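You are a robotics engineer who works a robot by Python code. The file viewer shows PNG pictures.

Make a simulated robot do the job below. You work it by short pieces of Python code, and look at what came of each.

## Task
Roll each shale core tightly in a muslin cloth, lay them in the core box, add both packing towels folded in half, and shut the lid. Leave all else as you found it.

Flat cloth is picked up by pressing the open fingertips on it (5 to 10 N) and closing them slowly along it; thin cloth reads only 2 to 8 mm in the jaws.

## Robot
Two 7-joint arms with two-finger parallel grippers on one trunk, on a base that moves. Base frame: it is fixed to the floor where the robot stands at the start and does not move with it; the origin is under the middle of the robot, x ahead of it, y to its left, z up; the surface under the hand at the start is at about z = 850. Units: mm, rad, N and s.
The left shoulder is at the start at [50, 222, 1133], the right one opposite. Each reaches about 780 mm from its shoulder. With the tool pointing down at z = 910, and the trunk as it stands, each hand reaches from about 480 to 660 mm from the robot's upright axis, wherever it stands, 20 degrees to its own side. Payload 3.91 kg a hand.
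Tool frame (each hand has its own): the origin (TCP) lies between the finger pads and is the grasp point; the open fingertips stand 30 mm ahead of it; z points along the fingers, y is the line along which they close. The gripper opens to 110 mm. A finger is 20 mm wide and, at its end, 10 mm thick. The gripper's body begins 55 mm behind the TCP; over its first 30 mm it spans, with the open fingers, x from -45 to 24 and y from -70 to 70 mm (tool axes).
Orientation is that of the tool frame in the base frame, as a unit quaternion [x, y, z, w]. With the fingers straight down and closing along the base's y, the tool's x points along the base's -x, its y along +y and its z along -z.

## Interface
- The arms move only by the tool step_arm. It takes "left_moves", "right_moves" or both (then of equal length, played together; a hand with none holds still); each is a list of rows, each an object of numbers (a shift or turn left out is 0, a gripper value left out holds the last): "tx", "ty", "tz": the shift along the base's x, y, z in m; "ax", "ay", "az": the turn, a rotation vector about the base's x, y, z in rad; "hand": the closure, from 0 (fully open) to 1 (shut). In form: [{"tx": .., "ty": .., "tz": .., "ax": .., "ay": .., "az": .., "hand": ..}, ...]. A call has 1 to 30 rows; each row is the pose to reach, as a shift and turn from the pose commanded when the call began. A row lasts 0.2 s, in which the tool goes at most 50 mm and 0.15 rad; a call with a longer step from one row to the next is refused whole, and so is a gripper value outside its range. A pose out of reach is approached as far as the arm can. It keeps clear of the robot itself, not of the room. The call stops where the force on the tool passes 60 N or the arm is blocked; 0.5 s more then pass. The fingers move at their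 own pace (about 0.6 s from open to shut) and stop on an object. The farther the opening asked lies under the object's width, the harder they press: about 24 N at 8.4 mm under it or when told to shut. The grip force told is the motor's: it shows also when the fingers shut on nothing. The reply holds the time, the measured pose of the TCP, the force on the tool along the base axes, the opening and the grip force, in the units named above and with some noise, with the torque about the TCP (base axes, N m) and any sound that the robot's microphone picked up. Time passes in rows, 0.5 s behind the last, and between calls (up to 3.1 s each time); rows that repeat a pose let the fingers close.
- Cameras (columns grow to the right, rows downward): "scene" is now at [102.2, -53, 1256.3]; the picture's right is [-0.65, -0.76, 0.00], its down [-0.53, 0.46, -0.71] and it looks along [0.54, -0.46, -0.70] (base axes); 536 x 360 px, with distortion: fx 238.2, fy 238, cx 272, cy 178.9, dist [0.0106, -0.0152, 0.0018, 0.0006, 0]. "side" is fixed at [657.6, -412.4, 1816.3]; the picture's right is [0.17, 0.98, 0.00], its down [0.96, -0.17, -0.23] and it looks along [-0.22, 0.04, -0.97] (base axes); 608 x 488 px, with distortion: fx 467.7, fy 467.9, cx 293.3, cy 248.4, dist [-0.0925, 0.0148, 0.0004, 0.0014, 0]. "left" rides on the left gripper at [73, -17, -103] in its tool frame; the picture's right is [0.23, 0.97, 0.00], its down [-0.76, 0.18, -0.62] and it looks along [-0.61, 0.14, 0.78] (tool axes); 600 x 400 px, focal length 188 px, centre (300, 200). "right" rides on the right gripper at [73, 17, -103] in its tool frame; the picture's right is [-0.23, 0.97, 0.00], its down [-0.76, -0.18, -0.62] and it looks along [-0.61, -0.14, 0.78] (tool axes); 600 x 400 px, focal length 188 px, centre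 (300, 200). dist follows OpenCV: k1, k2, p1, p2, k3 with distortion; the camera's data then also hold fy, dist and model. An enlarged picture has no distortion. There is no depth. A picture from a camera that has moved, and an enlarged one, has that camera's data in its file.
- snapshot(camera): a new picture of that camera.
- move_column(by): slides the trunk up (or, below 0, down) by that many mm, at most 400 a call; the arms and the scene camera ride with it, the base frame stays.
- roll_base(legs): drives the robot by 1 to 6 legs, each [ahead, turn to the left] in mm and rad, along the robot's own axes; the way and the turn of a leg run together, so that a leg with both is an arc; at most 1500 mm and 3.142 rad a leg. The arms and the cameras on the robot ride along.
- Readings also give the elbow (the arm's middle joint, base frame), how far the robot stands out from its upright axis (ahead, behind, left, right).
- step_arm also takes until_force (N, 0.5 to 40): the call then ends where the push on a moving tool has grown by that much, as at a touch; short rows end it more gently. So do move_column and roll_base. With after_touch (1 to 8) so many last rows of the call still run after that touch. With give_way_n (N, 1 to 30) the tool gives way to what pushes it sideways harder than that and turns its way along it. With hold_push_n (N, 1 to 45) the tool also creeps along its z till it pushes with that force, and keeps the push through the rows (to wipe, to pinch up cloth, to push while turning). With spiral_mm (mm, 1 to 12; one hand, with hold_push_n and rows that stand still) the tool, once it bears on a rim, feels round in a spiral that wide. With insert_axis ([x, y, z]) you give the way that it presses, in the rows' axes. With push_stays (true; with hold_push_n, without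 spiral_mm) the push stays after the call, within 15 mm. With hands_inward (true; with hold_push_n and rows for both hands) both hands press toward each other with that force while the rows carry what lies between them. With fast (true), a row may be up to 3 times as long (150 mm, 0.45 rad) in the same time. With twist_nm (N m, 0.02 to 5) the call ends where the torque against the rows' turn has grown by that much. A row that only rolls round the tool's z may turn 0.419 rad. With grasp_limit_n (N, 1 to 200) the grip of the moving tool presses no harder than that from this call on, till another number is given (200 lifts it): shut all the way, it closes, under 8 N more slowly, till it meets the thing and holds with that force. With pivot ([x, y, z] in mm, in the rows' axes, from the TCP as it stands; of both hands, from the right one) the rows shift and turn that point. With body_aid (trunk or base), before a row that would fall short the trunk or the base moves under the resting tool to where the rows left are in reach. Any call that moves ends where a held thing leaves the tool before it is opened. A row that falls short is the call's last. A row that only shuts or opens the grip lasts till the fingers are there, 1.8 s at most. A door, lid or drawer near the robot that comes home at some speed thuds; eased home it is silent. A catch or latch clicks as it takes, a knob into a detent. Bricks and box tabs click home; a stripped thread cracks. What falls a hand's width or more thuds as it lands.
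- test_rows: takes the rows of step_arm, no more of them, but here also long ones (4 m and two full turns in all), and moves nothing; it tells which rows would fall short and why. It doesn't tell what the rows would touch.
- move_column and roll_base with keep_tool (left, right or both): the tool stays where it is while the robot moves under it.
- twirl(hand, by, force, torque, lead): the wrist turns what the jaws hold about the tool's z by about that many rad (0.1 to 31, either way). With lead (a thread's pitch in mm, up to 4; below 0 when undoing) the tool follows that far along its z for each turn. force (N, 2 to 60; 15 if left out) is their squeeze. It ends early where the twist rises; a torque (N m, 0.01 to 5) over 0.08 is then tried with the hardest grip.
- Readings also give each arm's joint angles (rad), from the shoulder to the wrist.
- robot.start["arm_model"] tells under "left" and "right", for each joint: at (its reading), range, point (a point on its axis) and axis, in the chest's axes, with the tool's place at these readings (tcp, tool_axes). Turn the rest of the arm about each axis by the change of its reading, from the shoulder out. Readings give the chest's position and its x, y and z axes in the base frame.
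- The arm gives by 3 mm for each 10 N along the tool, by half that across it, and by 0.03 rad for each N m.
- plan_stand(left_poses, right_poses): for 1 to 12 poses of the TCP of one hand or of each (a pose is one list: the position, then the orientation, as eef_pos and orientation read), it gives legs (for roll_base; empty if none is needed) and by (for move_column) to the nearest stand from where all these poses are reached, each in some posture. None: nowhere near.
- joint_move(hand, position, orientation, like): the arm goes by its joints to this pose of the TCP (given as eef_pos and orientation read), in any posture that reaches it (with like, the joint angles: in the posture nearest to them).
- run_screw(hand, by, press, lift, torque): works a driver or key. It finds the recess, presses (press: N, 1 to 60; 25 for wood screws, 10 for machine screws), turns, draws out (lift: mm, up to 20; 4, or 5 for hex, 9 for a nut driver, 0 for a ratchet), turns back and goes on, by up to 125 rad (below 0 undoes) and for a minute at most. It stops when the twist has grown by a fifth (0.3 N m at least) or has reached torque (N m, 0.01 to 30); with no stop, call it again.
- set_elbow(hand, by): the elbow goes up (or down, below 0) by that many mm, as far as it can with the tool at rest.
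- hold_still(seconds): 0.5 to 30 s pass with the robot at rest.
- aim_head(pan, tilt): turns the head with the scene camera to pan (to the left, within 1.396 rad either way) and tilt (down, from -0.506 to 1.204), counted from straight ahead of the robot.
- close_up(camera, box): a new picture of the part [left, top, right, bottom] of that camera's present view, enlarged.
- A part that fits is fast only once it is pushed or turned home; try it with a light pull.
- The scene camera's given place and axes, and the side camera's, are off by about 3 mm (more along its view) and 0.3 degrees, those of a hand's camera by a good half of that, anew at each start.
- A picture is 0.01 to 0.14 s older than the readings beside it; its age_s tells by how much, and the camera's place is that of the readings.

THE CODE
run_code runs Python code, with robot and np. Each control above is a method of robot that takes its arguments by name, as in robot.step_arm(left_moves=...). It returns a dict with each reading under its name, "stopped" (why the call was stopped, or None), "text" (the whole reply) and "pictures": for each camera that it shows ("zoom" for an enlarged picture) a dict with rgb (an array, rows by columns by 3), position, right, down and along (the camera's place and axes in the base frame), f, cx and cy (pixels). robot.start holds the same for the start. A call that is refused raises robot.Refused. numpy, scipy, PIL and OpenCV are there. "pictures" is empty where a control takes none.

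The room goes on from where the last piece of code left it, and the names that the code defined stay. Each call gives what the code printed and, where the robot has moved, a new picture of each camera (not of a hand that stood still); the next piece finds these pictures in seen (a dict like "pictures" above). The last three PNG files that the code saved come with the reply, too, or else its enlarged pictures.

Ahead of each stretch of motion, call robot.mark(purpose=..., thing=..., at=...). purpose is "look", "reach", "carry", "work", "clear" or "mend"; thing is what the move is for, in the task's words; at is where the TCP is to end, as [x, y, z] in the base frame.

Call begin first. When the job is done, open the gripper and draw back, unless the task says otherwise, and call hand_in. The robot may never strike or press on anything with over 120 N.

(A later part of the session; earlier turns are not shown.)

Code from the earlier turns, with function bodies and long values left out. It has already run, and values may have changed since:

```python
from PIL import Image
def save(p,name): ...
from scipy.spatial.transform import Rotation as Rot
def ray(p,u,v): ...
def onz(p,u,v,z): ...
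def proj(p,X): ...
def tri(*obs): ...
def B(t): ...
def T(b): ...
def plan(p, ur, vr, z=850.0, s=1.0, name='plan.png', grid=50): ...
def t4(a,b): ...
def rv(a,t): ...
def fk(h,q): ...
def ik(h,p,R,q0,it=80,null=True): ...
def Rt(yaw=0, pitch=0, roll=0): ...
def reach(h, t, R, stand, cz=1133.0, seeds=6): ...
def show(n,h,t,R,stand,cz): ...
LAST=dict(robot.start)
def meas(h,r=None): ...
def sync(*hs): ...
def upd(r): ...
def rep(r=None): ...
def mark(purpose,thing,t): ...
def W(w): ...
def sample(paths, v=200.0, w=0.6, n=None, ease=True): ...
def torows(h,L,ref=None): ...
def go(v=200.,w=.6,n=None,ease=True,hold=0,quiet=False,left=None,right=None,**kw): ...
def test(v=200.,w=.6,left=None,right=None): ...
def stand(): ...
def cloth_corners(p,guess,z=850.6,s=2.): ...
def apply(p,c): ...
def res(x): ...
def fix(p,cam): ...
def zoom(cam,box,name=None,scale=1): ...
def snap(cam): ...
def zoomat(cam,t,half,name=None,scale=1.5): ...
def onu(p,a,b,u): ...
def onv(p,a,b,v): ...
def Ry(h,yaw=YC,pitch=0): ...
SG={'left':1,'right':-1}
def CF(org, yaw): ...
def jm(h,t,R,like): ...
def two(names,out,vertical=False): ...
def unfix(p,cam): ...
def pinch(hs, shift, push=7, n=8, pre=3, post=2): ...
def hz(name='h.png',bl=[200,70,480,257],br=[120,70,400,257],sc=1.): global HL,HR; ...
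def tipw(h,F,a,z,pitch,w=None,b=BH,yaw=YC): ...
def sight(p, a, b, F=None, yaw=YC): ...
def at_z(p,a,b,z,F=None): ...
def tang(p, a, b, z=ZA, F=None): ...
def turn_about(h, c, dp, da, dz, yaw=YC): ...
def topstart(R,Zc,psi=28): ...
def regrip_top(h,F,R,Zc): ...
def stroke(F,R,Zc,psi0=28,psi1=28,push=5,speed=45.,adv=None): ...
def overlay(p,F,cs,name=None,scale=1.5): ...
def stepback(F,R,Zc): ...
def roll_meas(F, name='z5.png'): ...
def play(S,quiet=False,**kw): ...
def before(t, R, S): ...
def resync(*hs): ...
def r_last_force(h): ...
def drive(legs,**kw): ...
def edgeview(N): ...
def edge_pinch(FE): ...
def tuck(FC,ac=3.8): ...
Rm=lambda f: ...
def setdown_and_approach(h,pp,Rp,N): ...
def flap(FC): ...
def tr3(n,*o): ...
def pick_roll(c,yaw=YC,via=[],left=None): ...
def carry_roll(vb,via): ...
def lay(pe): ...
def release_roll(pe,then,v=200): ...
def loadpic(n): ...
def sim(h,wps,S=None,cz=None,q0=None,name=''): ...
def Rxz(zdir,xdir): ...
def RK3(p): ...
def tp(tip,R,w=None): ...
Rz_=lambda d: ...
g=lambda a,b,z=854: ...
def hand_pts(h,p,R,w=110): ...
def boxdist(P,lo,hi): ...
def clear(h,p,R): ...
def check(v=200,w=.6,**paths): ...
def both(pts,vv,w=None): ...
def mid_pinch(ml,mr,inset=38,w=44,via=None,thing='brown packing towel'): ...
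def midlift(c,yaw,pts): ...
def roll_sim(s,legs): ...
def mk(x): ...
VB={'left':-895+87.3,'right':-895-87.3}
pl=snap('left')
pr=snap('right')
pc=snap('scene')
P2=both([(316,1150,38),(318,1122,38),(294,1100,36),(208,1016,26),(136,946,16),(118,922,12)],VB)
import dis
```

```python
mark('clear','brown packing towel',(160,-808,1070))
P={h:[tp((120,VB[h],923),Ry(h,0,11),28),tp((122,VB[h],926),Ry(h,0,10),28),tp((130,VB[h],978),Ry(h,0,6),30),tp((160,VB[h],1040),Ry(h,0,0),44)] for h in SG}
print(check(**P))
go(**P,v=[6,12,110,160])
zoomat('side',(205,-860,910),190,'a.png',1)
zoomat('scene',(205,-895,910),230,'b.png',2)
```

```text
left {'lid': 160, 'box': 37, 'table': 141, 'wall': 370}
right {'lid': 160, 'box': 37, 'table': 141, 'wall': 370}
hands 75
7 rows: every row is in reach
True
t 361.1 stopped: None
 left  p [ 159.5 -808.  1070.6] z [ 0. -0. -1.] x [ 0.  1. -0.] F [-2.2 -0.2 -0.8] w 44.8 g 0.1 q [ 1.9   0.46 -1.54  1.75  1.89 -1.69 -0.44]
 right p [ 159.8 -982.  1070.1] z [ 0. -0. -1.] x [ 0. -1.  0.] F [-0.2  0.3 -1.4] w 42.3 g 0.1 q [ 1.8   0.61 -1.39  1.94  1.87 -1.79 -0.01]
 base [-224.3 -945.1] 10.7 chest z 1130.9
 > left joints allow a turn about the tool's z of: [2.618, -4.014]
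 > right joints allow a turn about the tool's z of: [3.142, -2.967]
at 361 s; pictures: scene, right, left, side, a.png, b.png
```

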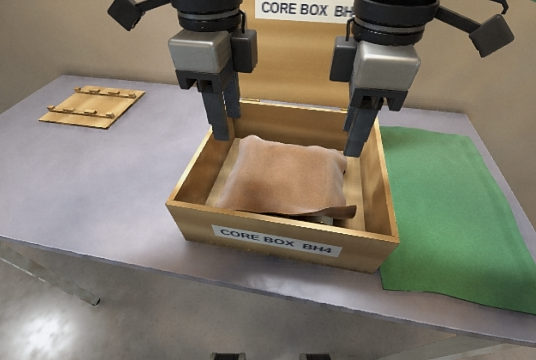

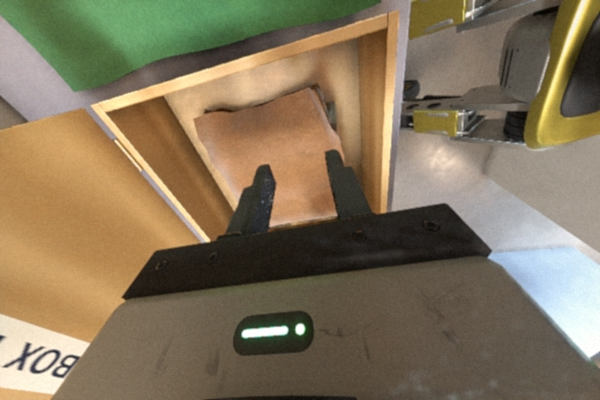

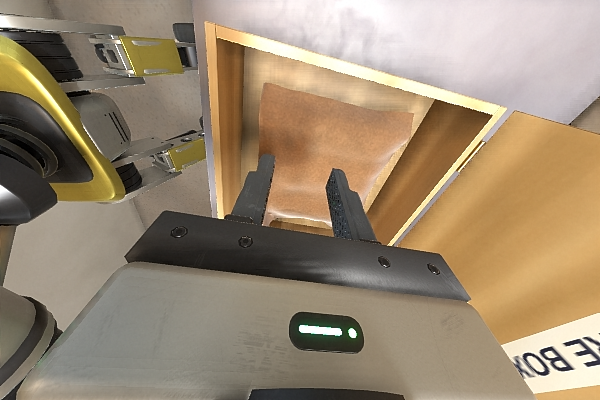

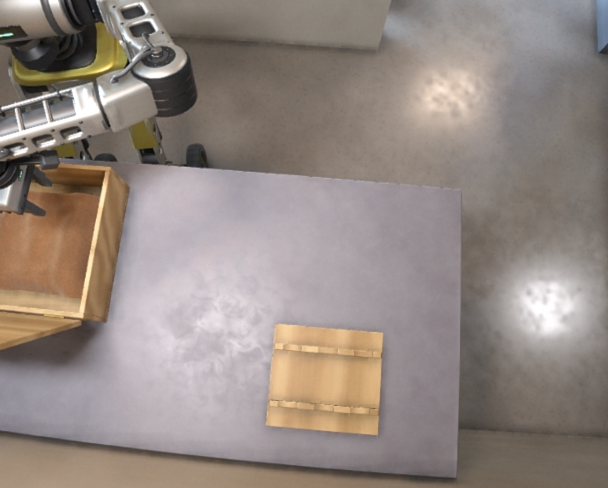

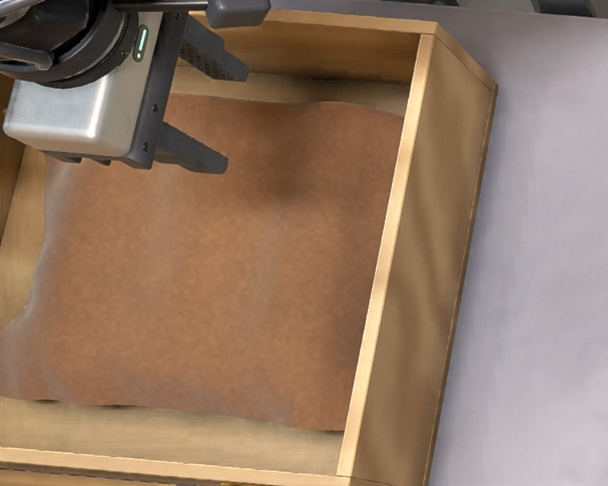

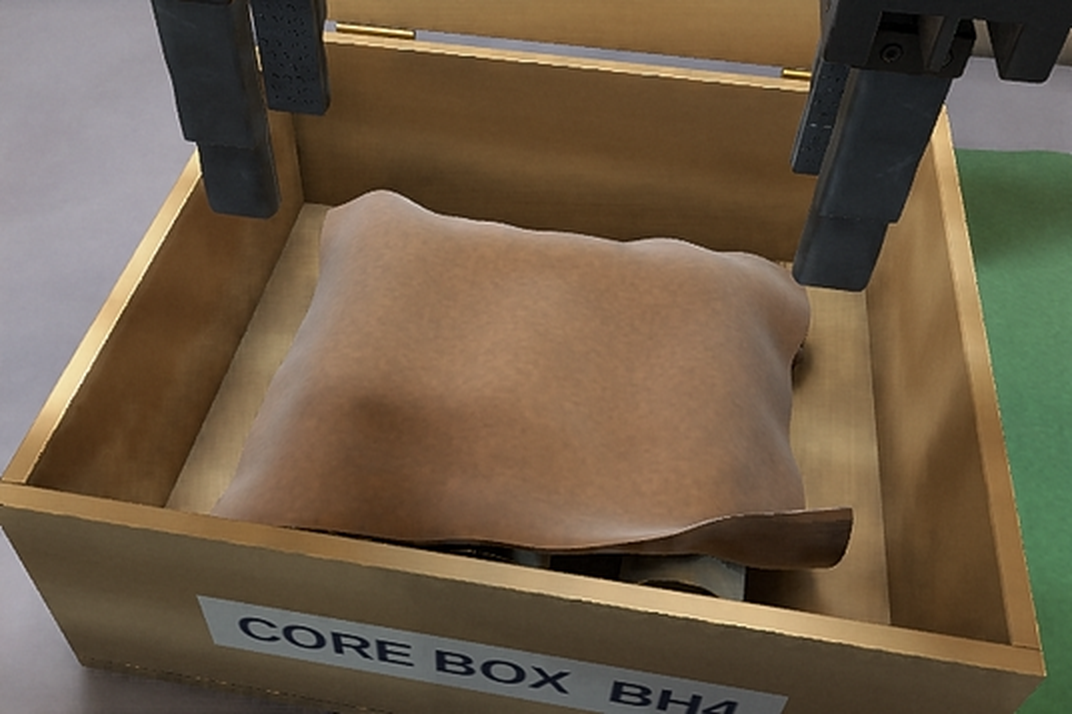

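```python
zr=zoom('right',[180,60,380,193],'a.png',2)
zl=zoom('left',[230,60,450,240],'b.png',2)
zc=zoomat('scene',(120,-970,915),70,'c.png',2)
```

```text
at 361 s; pictures: a.png, b.png, c.png
```

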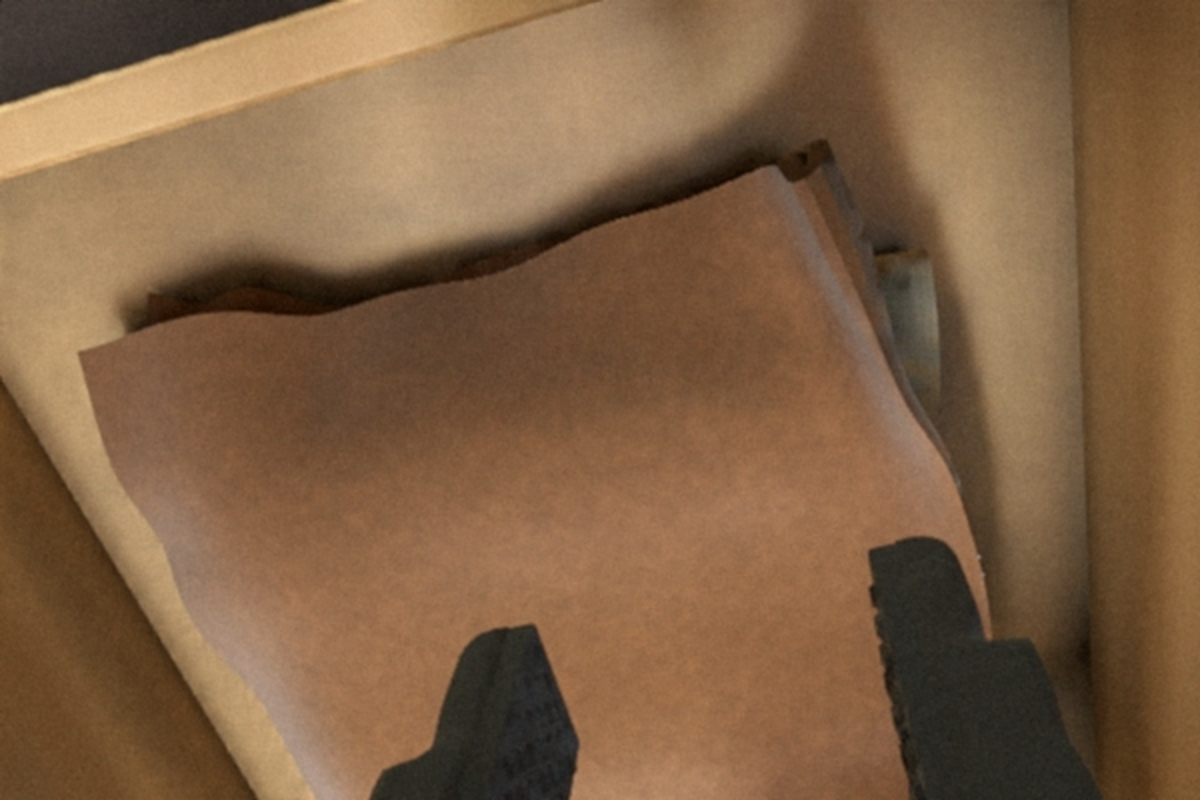

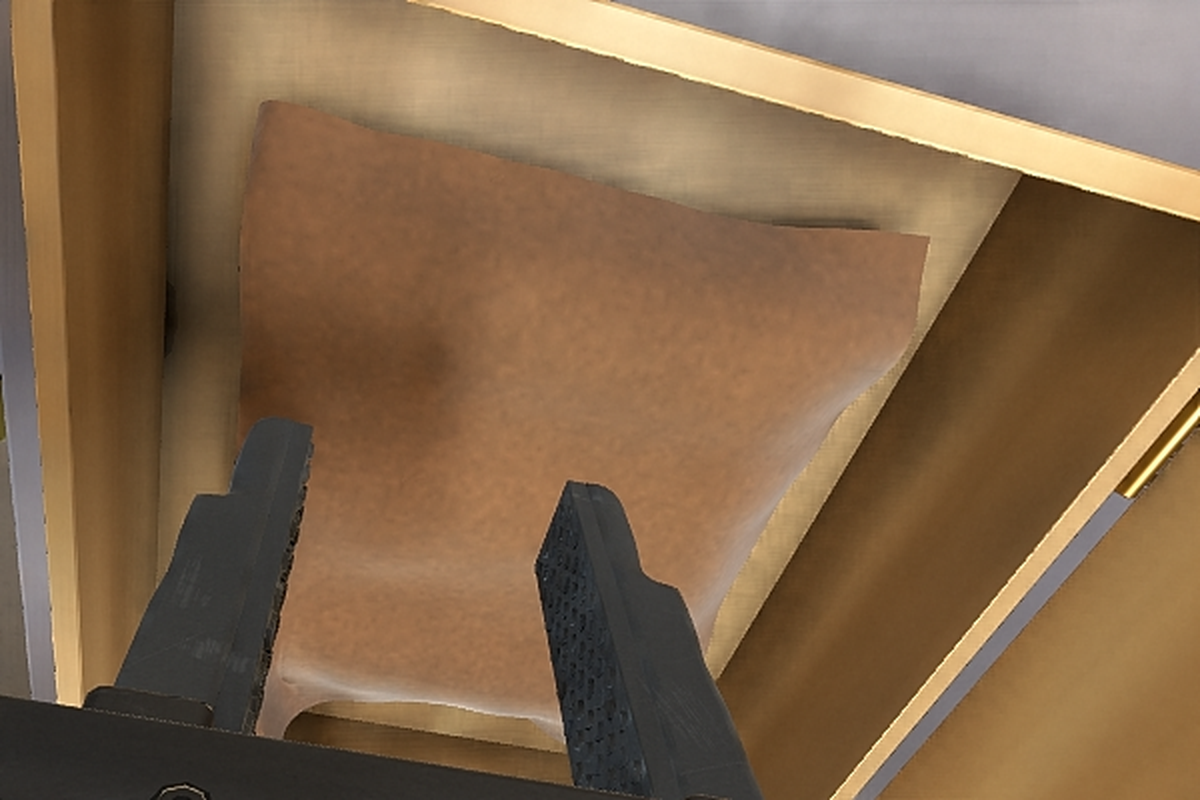

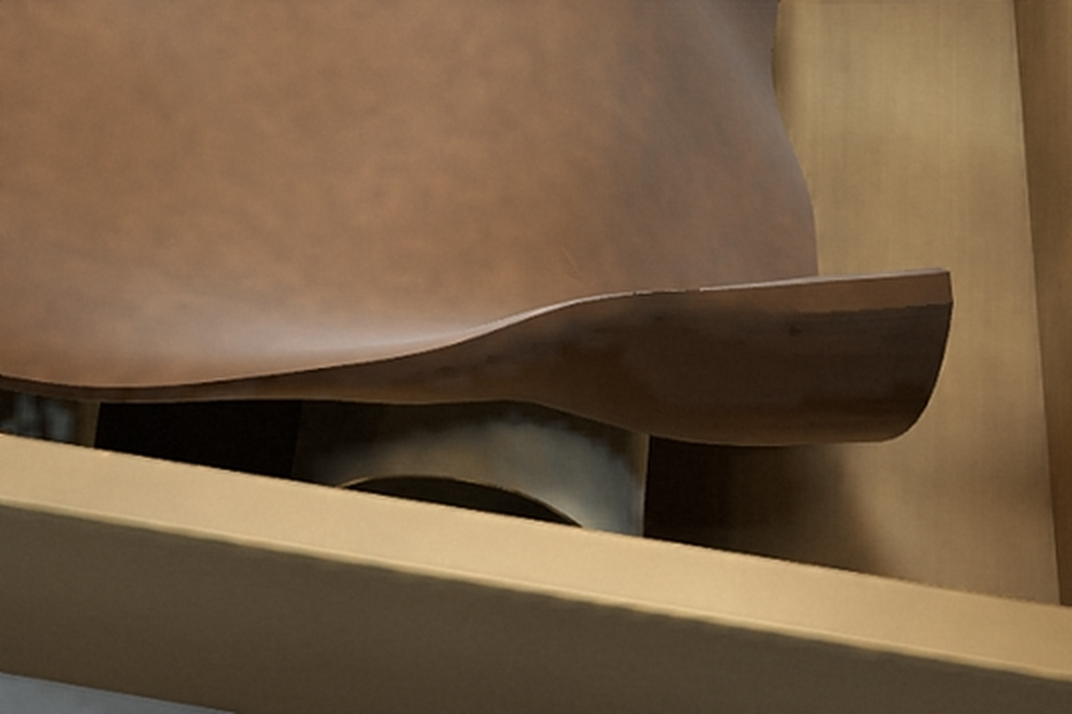

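```python
s=stand()
for hd in (-12,-16,-20,-24,-28):
    S=(s[0],s[1],hd)
    print('heading',hd)
    for h,v in (('left',-1120),('right',-1305)):
        wps=[(np.array([200,v+30,1060.]),Ry(h,0,0)),(np.array([261,v,1000.]),Ry(h,0,0)),(np.array([261,v,884.]),Ry(h,0,0)),tp((261,v,1060),Ry(h,0,15))[:2],tp((245,v,1200),Ry(h,0,35))[:2]]
        try: sim(h,wps,S,name=h)
        except Exception as e: print(h,e)
```

```text
heading -12
leftleft   [  200 -1090  1060] e   0 0.00 m0.37 q [ 1.9   0.03 -1.62  1.26  1.89 -1.63 -0.13] elbow [ 145. -808. 1226.]
leftleft   [  261 -1120  1000] e   0 0.00 m0.26 q [ 1.71 -0.14 -1.59  0.86  1.69 -1.63 -0.36] elbow [ 141. -858. 1170.]
leftleft   [  261 -1120   884] e   0 0.00 m0.26 q [ 1.44 -0.14 -1.56  0.86  1.46 -1.51 -0.36] elbow [ 141. -858. 1094.]
leftleft   [  253 -1120  1089] e   0 0.00 m0.30 q [ 1.94 -0.1  -1.63  1.05  1.68 -1.61 -0.22] elbow [ 129. -843. 1237.]
leftleft   [  228 -1120  1225] e   0 0.00 m0.28 q [ 2.27 -0.13 -1.63  1.11  1.65 -1.67 -0.17] elbow [  79. -841. 1318.]
rightright  [  200 -1275  1060] e   0 0.00 m0.31 q [ 1.94  0.77 -1.72  1.53  1.83 -1.69 -1.03] elbow [  -54. -1406.  1210.]
rightright  [  261 -1305  1000] e   0 0.00 m0.37 q [ 1.73  0.65 -1.65  1.21  1.69 -1.63 -1.22] elbow [  -16. -1385.  1170.]
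rightright  [  261 -1305   884] e   0 0.00 m0.52 q [ 1.44  0.65 -1.54  1.21  1.49 -1.49 -1.22] elbow [  -15. -1386.  1099.]
rightright  [  253 -1305  1089] e   0 0.00 m0.43 q [ 1.89  0.79 -1.58  1.43  1.65 -1.57 -1.13] elbow [  -55. -1410.  1200.]
rightright  [  228 -1305  1225] e   0 0.00 m0.45 q [ 2.09  0.9  -1.45  1.57  1.61 -1.56 -1.07] elbow [  -98. -1425.  1233.]
heading -16
leftleft   [  200 -1090  1060] e   0 0.00 m0.38 q [ 1.91  0.13 -1.63  1.35  1.9  -1.63 -0.07] elbow [ 161. -805. 1228.]
leftleft   [  261 -1120  1000] e   0 0.00 m0.39 q [ 1.72 -0.01 -1.61  0.99  1.72 -1.62 -0.29] elbow [ 161. -850. 1174.]
leftleft   [  261 -1120   884] e   0 0.00 m0.39 q [ 1.46 -0.01 -1.58  0.99  1.48 -1.5  -0.28] elbow [ 162. -850. 1096.]
leftleft   [  253 -1120  1089] e   0 0.00 m0.39 q [ 1.96  0.01 -1.66  1.16  1.7  -1.61 -0.16] elbow [ 146. -839. 1242.]
leftleft   [  228 -1120  1225] e   0 0.00 m0.33 q [ 2.28 -0.04 -1.66  1.19  1.66 -1.68 -0.12] elbow [  93. -838. 1323.]
rightright  [  200 -1275  1060] e   0 0.00 m0.33 q [ 1.92  0.66 -1.71  1.45  1.84 -1.68 -1.06] elbow [  -59. -1397.  1213.]
rightright  [  261 -1305  1000] e   0 0.00 m0.37 q [ 1.72  0.52 -1.64  1.11  1.68 -1.63 -1.27] elbow [  -19. -1372.  1170.]
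rightright  [  261 -1305   884] e   0 0.00 m0.51 q [ 1.45  0.52 -1.54  1.11  1.49 -1.49 -1.27] elbow [  -19. -1372.  1098.]
rightright  [  253 -1305  1089] e   0 0.00 m0.45 q [ 1.87  0.67 -1.57  1.35  1.66 -1.56 -1.16] elbow [  -59. -1400.  1203.]
rightright  [  228 -1305  1225] e   0 0.00 m0.48 q [ 2.06  0.8  -1.44  1.51  1.62 -1.52 -1.1 ] elbow [ -106. -1418.  1238.]
heading -20
leftleft   [  200 -1090  1060] e   0 0.00 m0.39 q [ 1.92  0.23 -1.65  1.44  1.9  -1.62 -0.02] elbow [ 176. -803. 1229.]
leftleft   [  261 -1120  1000] e   0 0.00 m0.40 q [ 1.73  0.11 -1.63  1.11  1.73 -1.6  -0.22] elbow [ 179. -843. 1177.]
leftleft   [  261 -1120   884] e   0 0.00 m0.51 q [ 1.47  0.11 -1.6   1.11  1.49 -1.49 -0.21] elbow [ 181. -844. 1099.]
leftleft   [  253 -1120  1089] e   0 0.00 m0.40 q [ 1.97  0.11 -1.68  1.25  1.71 -1.61 -0.1 ] elbow [ 161. -836. 1246.]
leftleft   [  228 -1120  1225] e   0 0.00 m0.32 q [ 2.3   0.04 -1.69  1.27  1.68 -1.69 -0.07] elbow [ 107. -836. 1328.]
rightright  [  200 -1275  1060] e   0 0.00 m0.33 q [ 1.9   0.54 -1.7   1.36  1.84 -1.68 -1.11] elbow [  -64. -1386.  1215.]
rightright  [  261 -1305  1000] e   0 0.00 m0.37 q [ 1.71  0.39 -1.62  0.99  1.67 -1.64 -1.32] elbow [  -22. -1356.  1168.]
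rightright  [  261 -1305   884] e   0 0.00 m0.51 q [ 1.44  0.39 -1.53  0.99  1.48 -1.5  -1.32] elbow [  -22. -1356.  1096.]
rightright  [  253 -1305  1089] e   0 0.00 m0.45 q [ 1.85  0.56 -1.56  1.26  1.66 -1.55 -1.21] elbow [  -64. -1389.  1205.]
rightright  [  228 -1305  1225] e   0 0.00 m0.51 q [ 2.04  0.7  -1.43  1.43  1.62 -1.5  -1.13] elbow [ -112. -1409.  1243.]
heading -24
leftleft   [  200 -1090  1060] e   0 0.00 m0.39 q [ 1.93  0.33 -1.66  1.52  1.91 -1.62  0.03] elbow [ 190. -802. 1230.]
leftleft   [  261 -1120  1000] e   0 0.00 m0.41 q [ 1.74  0.22 -1.65  1.22  1.74 -1.59 -0.16] elbow [ 196. -839. 1180.]
leftleft   [  261 -1120   884] e   0 0.00 m0.53 q [ 1.47  0.22 -1.61  1.22  1.5  -1.48 -0.15] elbow [ 198. -839. 1101.]
leftleft   [  253 -1120  1089] e   0 0.00 m0.39 q [ 1.99  0.21 -1.7   1.34  1.72 -1.61 -0.05] elbow [ 176. -833. 1249.]
leftleft   [  228 -1120  1225] e   0 0.00 m0.30 q [ 2.32  0.13 -1.73  1.35  1.69 -1.7  -0.03] elbow [ 120. -835. 1332.]
rightright  [  200 -1275  1060] e   0 0.00 m0.33 q [ 1.89  0.43 -1.68  1.27  1.84 -1.67 -1.15] elbow [  -69. -1373.  1215.]
rightright  [  261 -1305  1000] e   0 0.00 m0.36 q [ 1.69  0.25 -1.59  0.84  1.65 -1.65 -1.39] elbow [  -25. -1336.  1165.]
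rightright  [  261 -1305   884] e   0 0.00 m0.50 q [ 1.44  0.25 -1.51  0.85  1.46 -1.51 -1.39] elbow [  -25. -1336.  1094.]
rightright  [  253 -1305  1089] e   0 0.00 m0.46 q [ 1.84  0.43 -1.54  1.16  1.66 -1.55 -1.26] elbow [  -67. -1375.  1205.]
rightright  [  228 -1305  1225] e   0 0.00 m0.53 q [ 2.02  0.59 -1.41  1.36  1.62 -1.48 -1.17] elbow [ -118. -1399.  1245.]
heading -28
leftleft   [  200 -1090  1060] e   0 0.00 m0.39 q [ 1.94  0.43 -1.67  1.6   1.91 -1.62  0.08] elbow [ 204. -802. 1230.]
leftleft   [  261 -1120  1000] e   0 0.00 m0.42 q [ 1.75  0.33 -1.66  1.32  1.75 -1.59 -0.11] elbow [ 211. -836. 1182.]
leftleft   [  261 -1120   884] e   0 0.00 m0.53 q [ 1.48  0.34 -1.62  1.32  1.5  -1.47 -0.09] elbow [ 214. -837. 1103.]
leftleft   [  253 -1120  1089] e   0 0.00 m0.39 q [ 2.01  0.31 -1.72  1.43  1.72 -1.62  0.  ] elbow [ 190. -832. 1251.]
leftleft   [  228 -1120  1225] e   0 0.00 m0.29 q [ 2.34  0.21 -1.76  1.42  1.7  -1.72  0.02] elbow [ 133. -835. 1334.]
rightright  [  200 -1275  1060] e   0 0.00 m0.33 q [ 1.87  0.31 -1.67  1.16  1.83 -1.68 -1.21] elbow [  -74. -1359.  1214.]
rightright  [  261 -1305  1000] e   0 0.00 m0.34 q [ 1.67  0.09 -1.55  0.67  1.61 -1.67 -1.48] elbow [  -26. -1311.  1161.]
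rightright  [  261 -1305   884] e   0 0.00 m0.49 q [ 1.43  0.09 -1.47  0.67  1.42 -1.52 -1.48] elbow [  -27. -1310.  1092.]
rightright  [  253 -1305  1089] e   0 0.00 m0.46 q [ 1.82  0.31 -1.52  1.04  1.65 -1.55 -1.31] elbow [  -71. -1360.  1204.]
rightright  [  228 -1305  1225] e   0 0.00 m0.54 q [ 2.    0.48 -1.39  1.27  1.62 -1.46 -1.21] elbow [ -124. -1387.  1247.]
at 361 s; pictures: none, as the robot has not moved
```

```python
mark('reach','green packing towel',(261,-1120,884))
drive([[0,np.radians(-26.5)]])
pc=snap('scene'); pl=snap('left'); pr=snap('right')
plan(pc,(-20,620),(-1440,-1020),z=853,s=1.6,name='a.png',grid=50)
plan(pr,(-20,620),(-1440,-1020),z=853,s=1.6,name='b.png',grid=50)
Image.fromarray(pc['rgb']).resize((1072,720)).save('c.png')
```

```text
t 362.9 stopped: None
 left  p [ 181.8 -989.6 1070.4] z [ 0. -0. -1.] x [ 0.44  0.9  -0.  ] F [-2.3  0.4 -1.5] w 44.8 g 0.1 q [ 1.9   0.46 -1.54  1.75  1.89 -1.69 -0.44]
 right p [  105.1 -1146.2  1070. ] z [-0. -0. -1.] x [-0.44 -0.9   0.  ] F [-1.5 -0.5  0.9] w 42.3 g 0.1 q [ 1.8   0.61 -1.39  1.94  1.87 -1.79 -0.  ]
 base [-221.3 -947.3] -15.4 chest z 1130.9
at 363 s; pictures: scene, right, left, side, a.png, b.png, c.png
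```

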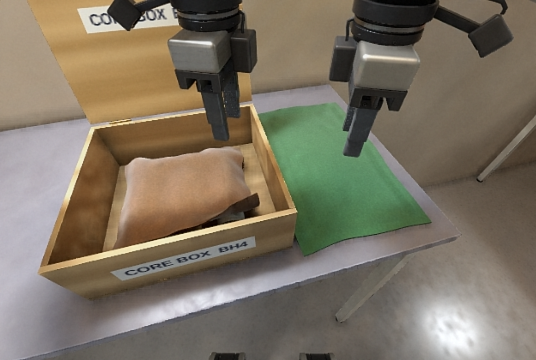

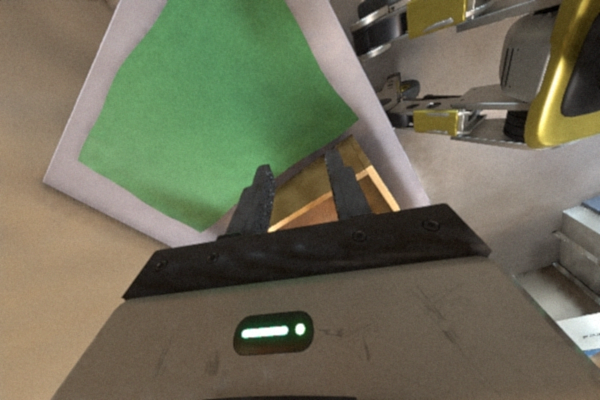

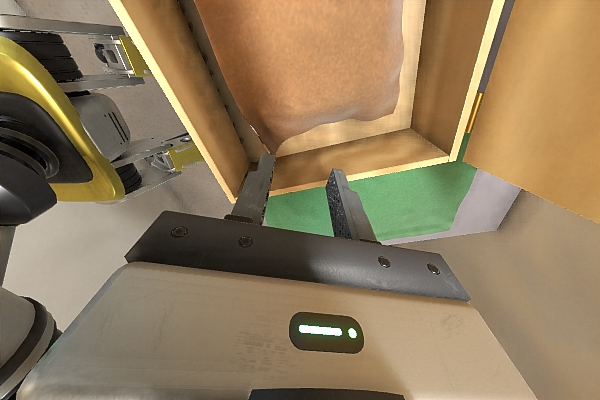

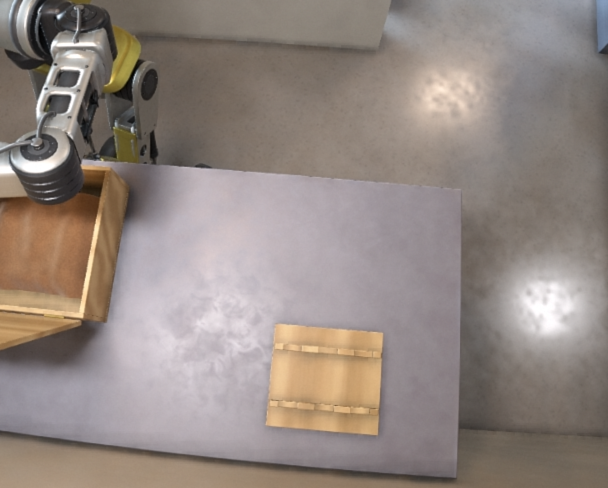

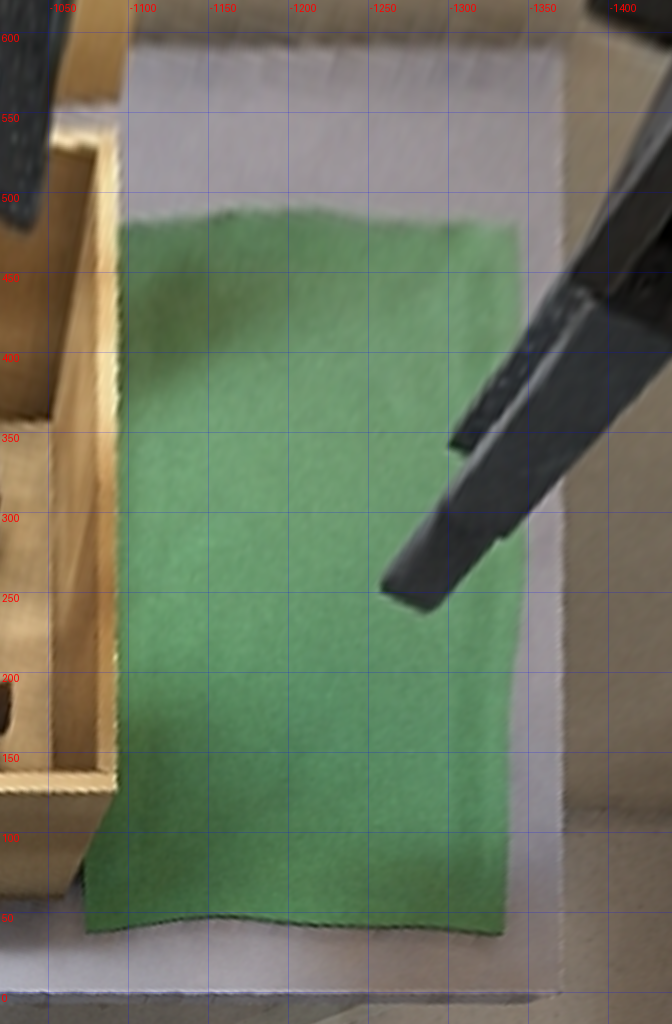

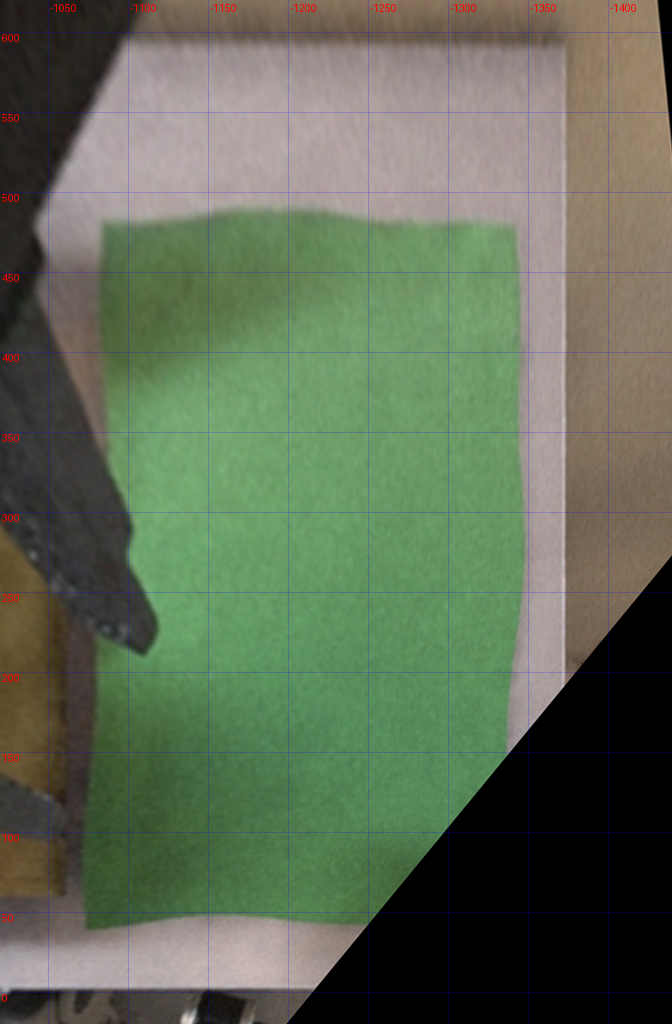

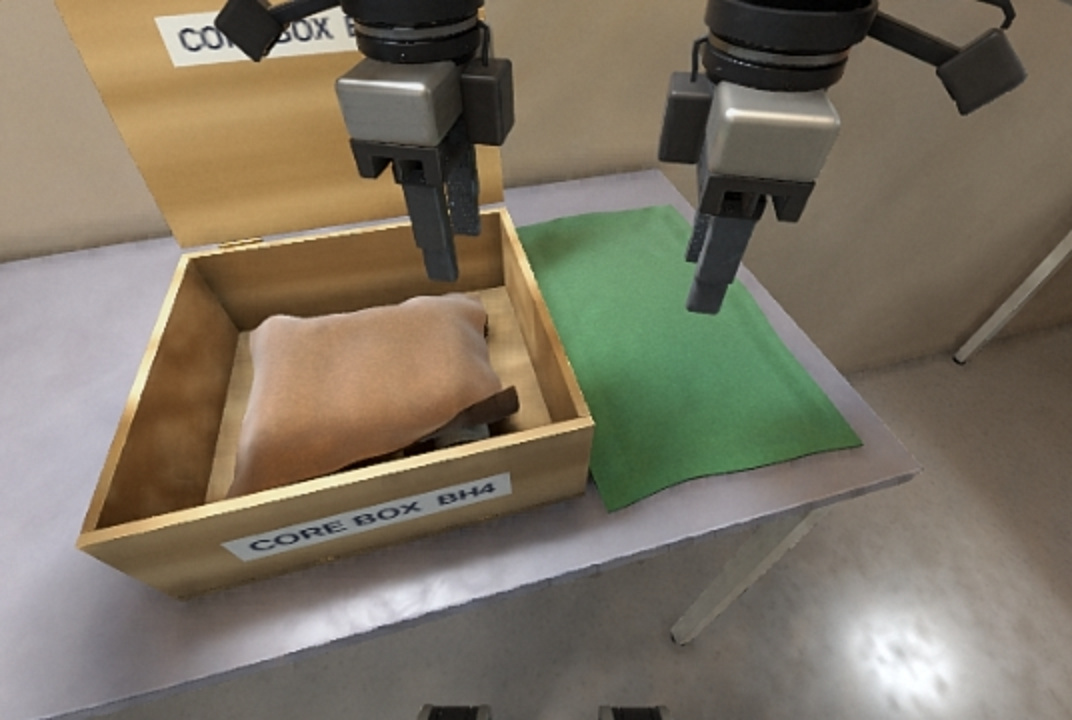

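```python
ml=np.array([263,-1085.]); mr=np.array([259.5,-1346.])
via={'left':[(np.array([250,-1116,1025.]),Ry('left',0,0),44)],'right':[(np.array([243,-1297,1025.]),Ry('right',0,0),44)]}
P={'left':via['left']+[(np.array([262.5,-1123,910.]),Ry('left',-0.8,0),44),(np.array([262.5,-1123,880.]),Ry('left',-0.8,0),44)],
   'right':via['right']+[(np.array([260,-1308,910.]),Ry('right',-0.8,0),44),(np.array([260,-1308,880.]),Ry('right',-0.8,0),44)]}
print(check(**P))
print(clear('left',np.array([262.5,-1123,880.]),Ry('left',0,0)))
zc=zoomat('scene',(160,-900,1185),60,'a.png',1)
print(meas('left'))
```

```text
left {'lid': 50, 'box': 15, 'table': 85, 'wall': 267}
right {'lid': 215, 'box': 168, 'table': 85, 'wall': 270}
hands 73
11 rows: every row is in reach
True
{'lid': np.float64(50.34596755981855), 'box': np.float64(15.264337522473747), 'table': np.float64(85.0), 'wall': np.float64(267.5)}
(array([ 181.78, -989.62, 1070.4 ]), array([[ 0.44,  0.9 ,  0.  ],
       [ 0.9 , -0.44, -0.  ],
       [-0.  ,  0.  , -1.  ]]))
at 363 s; pictures: scene, side, a.png
```

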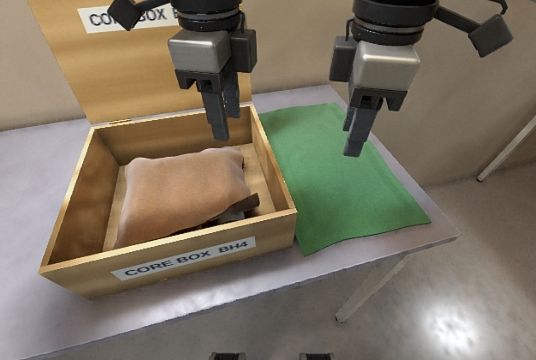

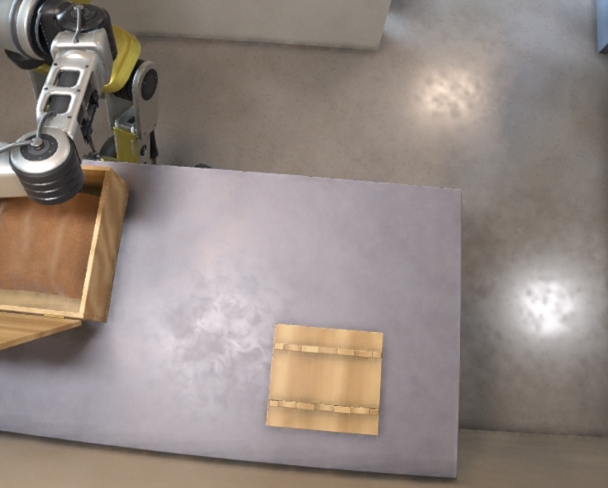

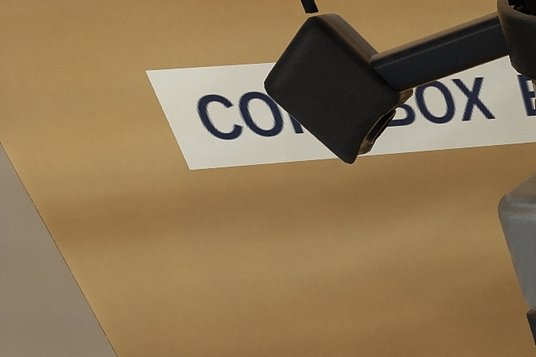

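```python
p,R=meas('left')
def ray_tool(pic,x,y,ytool):
    a=T(onz(pic,x,y,1200)); b=T(onz(pic,x,y,1100))
    a=R.T@(a-p); b=R.T@(b-p)
    t=(ytool-a[1])/(b[1]-a[1]); return a+t*(b-a)
for nm,x,y in [('low',354,163),('out',264,84),('lens',385,130),('armlow',400,91),('armroot',505,55)]:
    print(nm,[ray_tool(zc,x,y,yt).round(0) for yt in (-35,-17,0)])
```

```text
low [array([  73.,  -35., -101.]), array([ 87., -17., -94.]), array([101.,   0., -89.])]
out [array([  90.,  -35., -117.]), array([ 105.,  -17., -112.]), array([ 120.,    0., -108.])]
lens [array([  60.,  -35., -109.]), array([  74.,  -17., -103.]), array([ 87.,   0., -98.])]
armlow [array([  52.,  -35., -117.]), array([  65.,  -17., -113.]), array([  77.,    0., -108.])]
armroot [array([  22.,  -35., -126.]), array([  32.,  -17., -122.]), array([  42.,    0., -118.])]
at 363 s; pictures: none, as the robot has not moved
```

```python
c,yaw=mid_pinch(ml,mr,inset=38,w=44,via=via,thing='green packing towel')
```

```text
yaw -0.7682881572346898 {'left': array([  262.49, -1123.  ]), 'right': array([  260.01, -1308.  ])}
left {'lid': 50, 'box': 17, 'table': 88, 'wall': 267}
right {'lid': 214, 'box': 168, 'table': 88, 'wall': 270}
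hands 73
11 rows: every row is in reach
t 366.2 stopped: None
 left  p [  262.4 -1123.8   884. ] z [-0. -0. -1.] x [ 0.01  1.   -0.  ] F [-0.9  0.1  1.7] w 41.7 g 0.1 q [ 1.55 -0.05 -1.76  0.96  1.66 -1.4  -0.3 ]
 right p [  259.6 -1308.5   884.3] z [ 0.  0. -1.] x [-0.02 -1.   -0.  ] F [-1.2  0.2  2. ] w 42.3 g 0.1 q [ 1.46  0.56 -1.56  1.14  1.5  -1.48 -1.24]
 base [-221.3 -947.3] -15.4 chest z 1130.8
 > left joints allow a turn about the tool's z of: [2.618, -3.316]
 > right joints allow a turn about the tool's z of: [4.189, -1.745]
t 374.8 stopped: None
 left  p [  261.9 -1123.9   882.9] z [ 0. -0. -1.] x [ 0.01  1.   -0.  ] F [-2.  -0.4  7.1] w 7.0 g 6.3 q [ 1.54 -0.05 -1.76  0.96  1.66 -1.4  -0.3 ]
 right p [  259.8 -1308.2   883.4] z [ 0.01 -0.   -1.  ] x [-0.01 -1.    0.  ] F [-0.6  0.6  6.1] w 6.7 g 4.9 q [ 1.45  0.56 -1.56  1.14  1.5  -1.48 -1.24]
 base [-221.3 -947.3] -15.4 chest z 1130.7
 > left_mean force: [-1.69, 0.02, 6.81]
 > right_mean force: [-1.08, 0.06, 6.71]
 > left joints allow a turn about the tool's z of: [2.618, -3.316]
 > right joints allow a turn about the tool's z of: [4.189, -1.745]
at 375 s; pictures: scene, right, left, side, h.png
```

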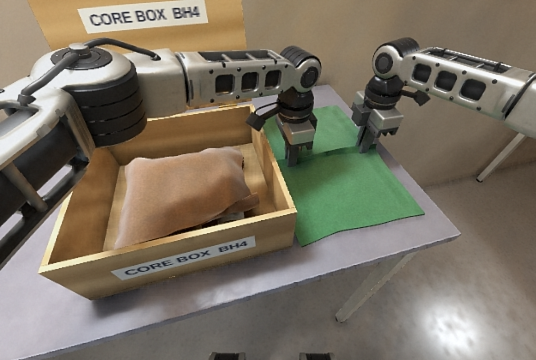

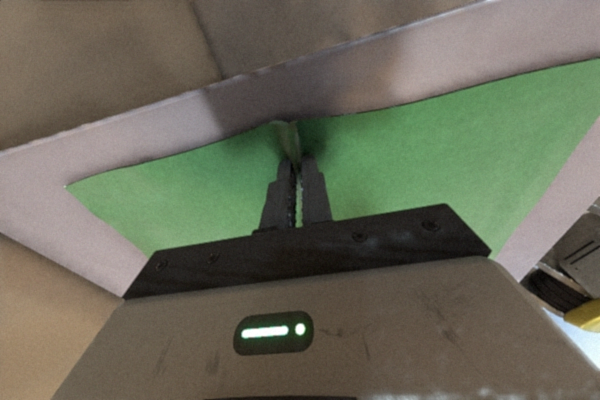

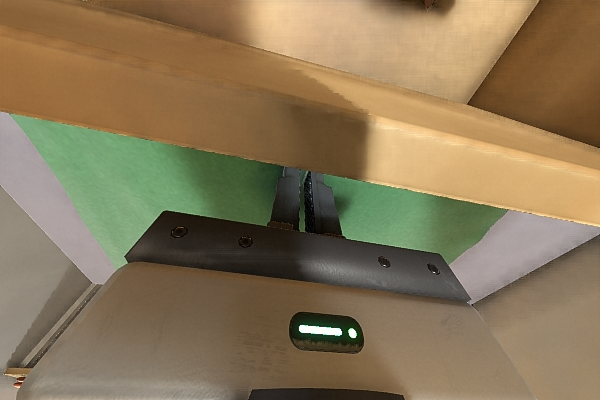

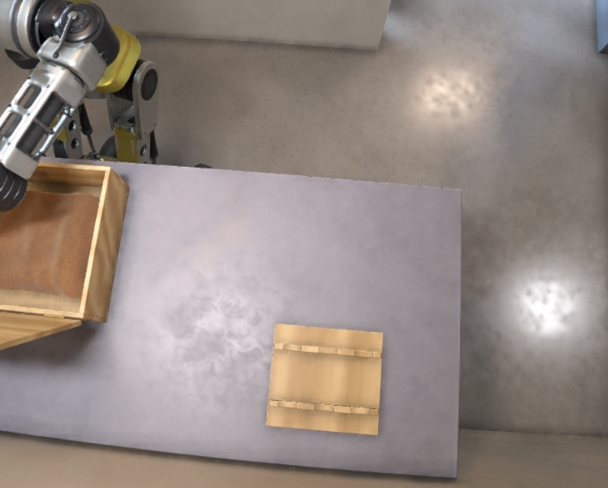

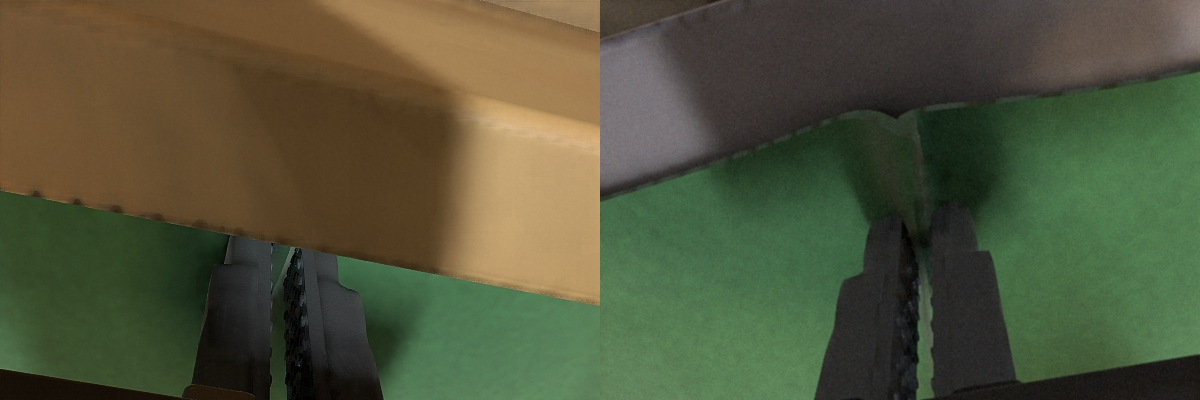

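```python
P,hw=midlift(c,yaw,[(0,0,900,0,0),(-5,0,1060,15,.3),(-55,0,1205,35,1)])
print(hw,{h:P[h][-1][0] for h in P})
ok=check(**P)
if ok:
    mark('work','fold the green packing towel in half',tuple((P['left'][-1][0]+P['right'][-1][0])/2))
    go(**P,v=[70,150,150])
    pc=snap('scene'); pl=snap('left'); pr=snap('right')
    Image.fromarray(pc['rgb']).resize((1072,720)).save('a.png')
```

```text
91.51173318901263 {'left': array([  189.04, -1123.99,  1229.57]), 'right': array([  189.04, -1307.01,  1229.57])}
left {'lid': 50, 'box': 25, 'table': 98, 'wall': 267}
right {'lid': 217, 'box': 201, 'table': 99, 'wall': 270}
hands 83
12 rows: every row is in reach
t 378.5 stopped: None
 left  p [  188.6 -1124.5  1227.9] z [ 0.57  0.   -0.82] x [0. 1. 0.] F [-0.8  0.7  0.9] w 5.9 g 3.8 q [ 2.28 -0.06 -1.56  1.26  1.65 -1.76 -0.03]
 right p [  188.5 -1307.8  1226.3] z [ 0.57  0.   -0.82] x [-0. -1. -0.] F [-0.7 -0.2 -0.9] w 5.9 g 3.7 q [ 1.95  0.89 -1.21  1.66  1.57 -1.67 -1.04]
 base [-221.3 -947.3] -15.4 chest z 1130.1
 > left joints allow a turn about the tool's z of: [2.967, -2.967]
 > right joints allow a turn about the tool's z of: [4.014, -1.92]
at 381 s; pictures: scene, right, left, side, a.png
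```

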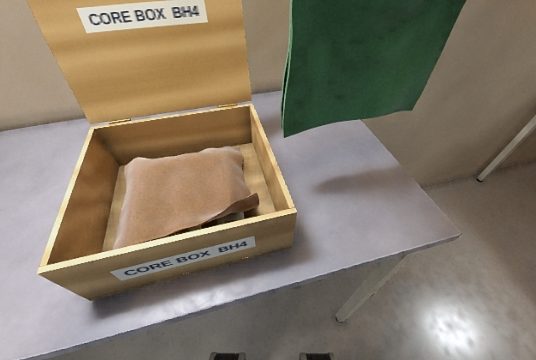

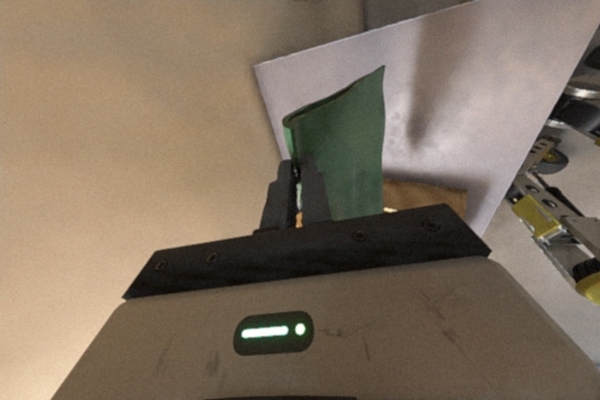

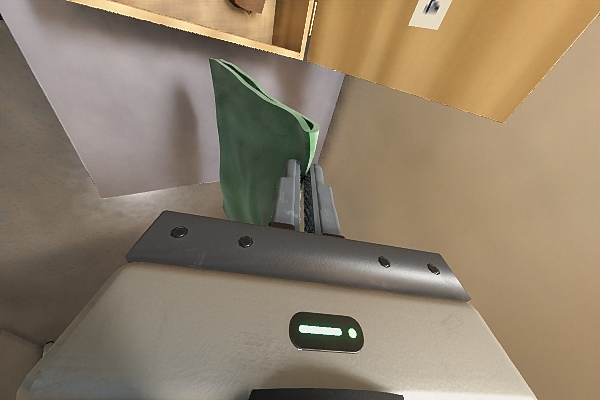

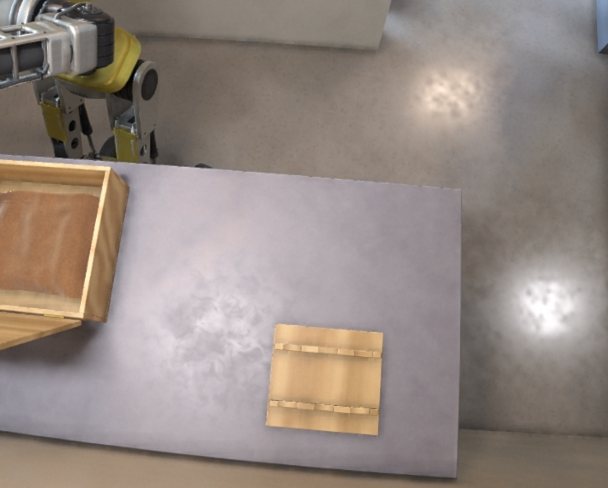

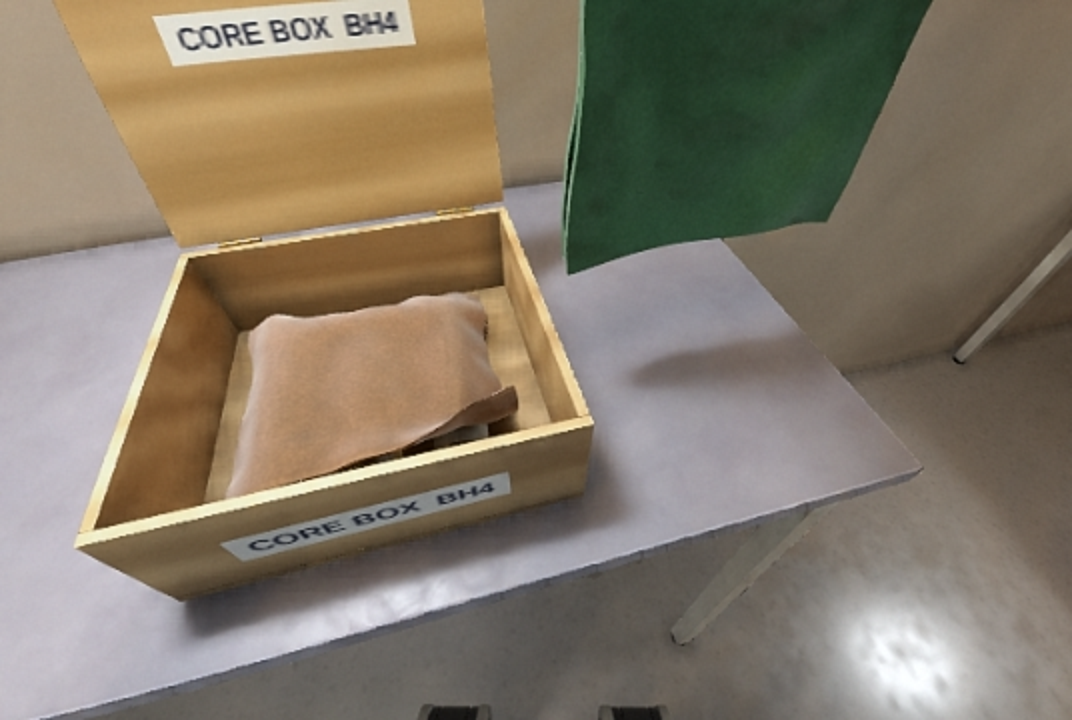

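```python
tr3('NL',(pl,209,59),(pc,568/2,274/2)); tr3('NR',(pr,384,66),(pc,828/2,220/2))
def Rl(h,p,b):
    R=Ry(h,0,p); y=R[:,1]
    for s in (1,-1):
        R2=Rot.from_rotvec(np.radians(b)*s*y).as_matrix()@R
        if R2[1,2]*(-SG[h])>=0: return R2
HG=np.array([361,966.])
def lidpt(phi,r,n):
    a=np.radians(phi); return HG+r*np.array([-np.cos(a),np.sin(a)])+n*np.array([np.sin(a),np.cos(a)])
def lidposes(h,p0,p1,b):
    out=[]
    for phi in (101.6,80,60,40,20,0):
        p=p1+(p0-p1)*phi/101.6
        q=lidpt(phi,305,6)
        out.append(tp((q[0]+ (12 if phi<30 else 0),-895,q[1]),Rl(h,p,b))[:2])
    return out
print(LAST['text'][-1500:])
for h in SG:
  for (p0,p1,b) in [(40,40,25),(45,40,30),(45,45,35)]:
    W=lidposes(h,p0,p1,b)
    poses=[list(map(float,B(p)))+list(map(float,Rot.from_matrix(Rz_(-15.1)@R).as_quat())) for p,R in W]
    r=robot.plan_stand(**{h+'_poses':poses})
    print(h,p0,p1,b,{k:r[k] for k in r if k not in('text','pictures')} if r else None)
```

```text
NL [  195.7 -1082.9   988.3] [0.6, 0.6]
NR [  198.8 -1338.    999.5] [3.7, 3.7]
time: 378.5
left_eef_pos: [257.2, -1120.8, 1227.9]
left_orientation: [0.759, 0.579, 0.182, 0.235]
left_ft_force: [-0.6, 0.9, 0.9]
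left_torque: [-0.16, 0.14, -0.1]
left_gripper_width: 5.9
left_grasp_force: 3.8
left_joint angles: [2.281, -0.063, -1.557, 1.26, 1.648, -1.763, -0.028]
left_elbow: [236.0, -823.0, 1323.0]
right_eef_pos: [209.3, -1297.8, 1226.3]
right_orientation: [-0.58, 0.758, -0.237, 0.183]
right_ft_force: [-0.7, 0.0, -0.9]
right_torque: [0.01, -0.24, -0.04]
right_gripper_width: 5.9
right_grasp_force: 3.7
right_joint angles: [1.953, 0.892, -1.213, 1.66, 1.573, -1.67, -1.044]
right_elbow: [-117.0, -1341.1, 1212.0]
left joints allow a turn about the tool's z of: [2.967, -2.967]
right joints allow a turn about the tool's z of: [4.014, -1.92]
trunk travel left (down, up): [-373.0, 110.0]
robot x, y, heading: [-92.4, -843.0, -0.532]
stands out: [520.0, 290.0, 290.0, 510.0]
chest position: [-93.4, -841.5, 1130.1]
chest axes: [[0.8606, -0.5092, -0.0001], [0.5092, 0.8606, 0.0001], [0.0001, -0.0001, 1.0]]
head pan, tilt: [-0.002, 0.85]
left 40 40 25 {'stopped': None, 'legs': [[0.0, -1.571], [-225.0, 0.0], [0.0, 1.571]], 'by': 100.0}
left 45 40 30 {'stopped': None, 'legs': [[0.0, -1.107], [-167.7, 0.0], [0.0, 1.107]], 'by': 100.0}
left 45 45 35 {'stopped': None, 'legs': [[0.0, -1.25], [-237.2, 0.0], [0.0, 0.988]], 'by': 100.0}
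right 40 40 25 {'stopped': None, 'legs': [[0.0, -1.571], [150.0, 0.0], [0.0, 2.618]], 'by': 100.0}
right 45 40 30 {'stopped': None, 'legs': [[0.0, -1.374], [-382.4, 0.0], [0.0, 1.897]], 'by': 100.0}
right 45 45 35 {'stopped': None, 'legs': [[0.0, -1.571], [-375.0, 0.0], [0.0, 1.833]], 'by': 100.0}
at 381 s; pictures: scene, side
```

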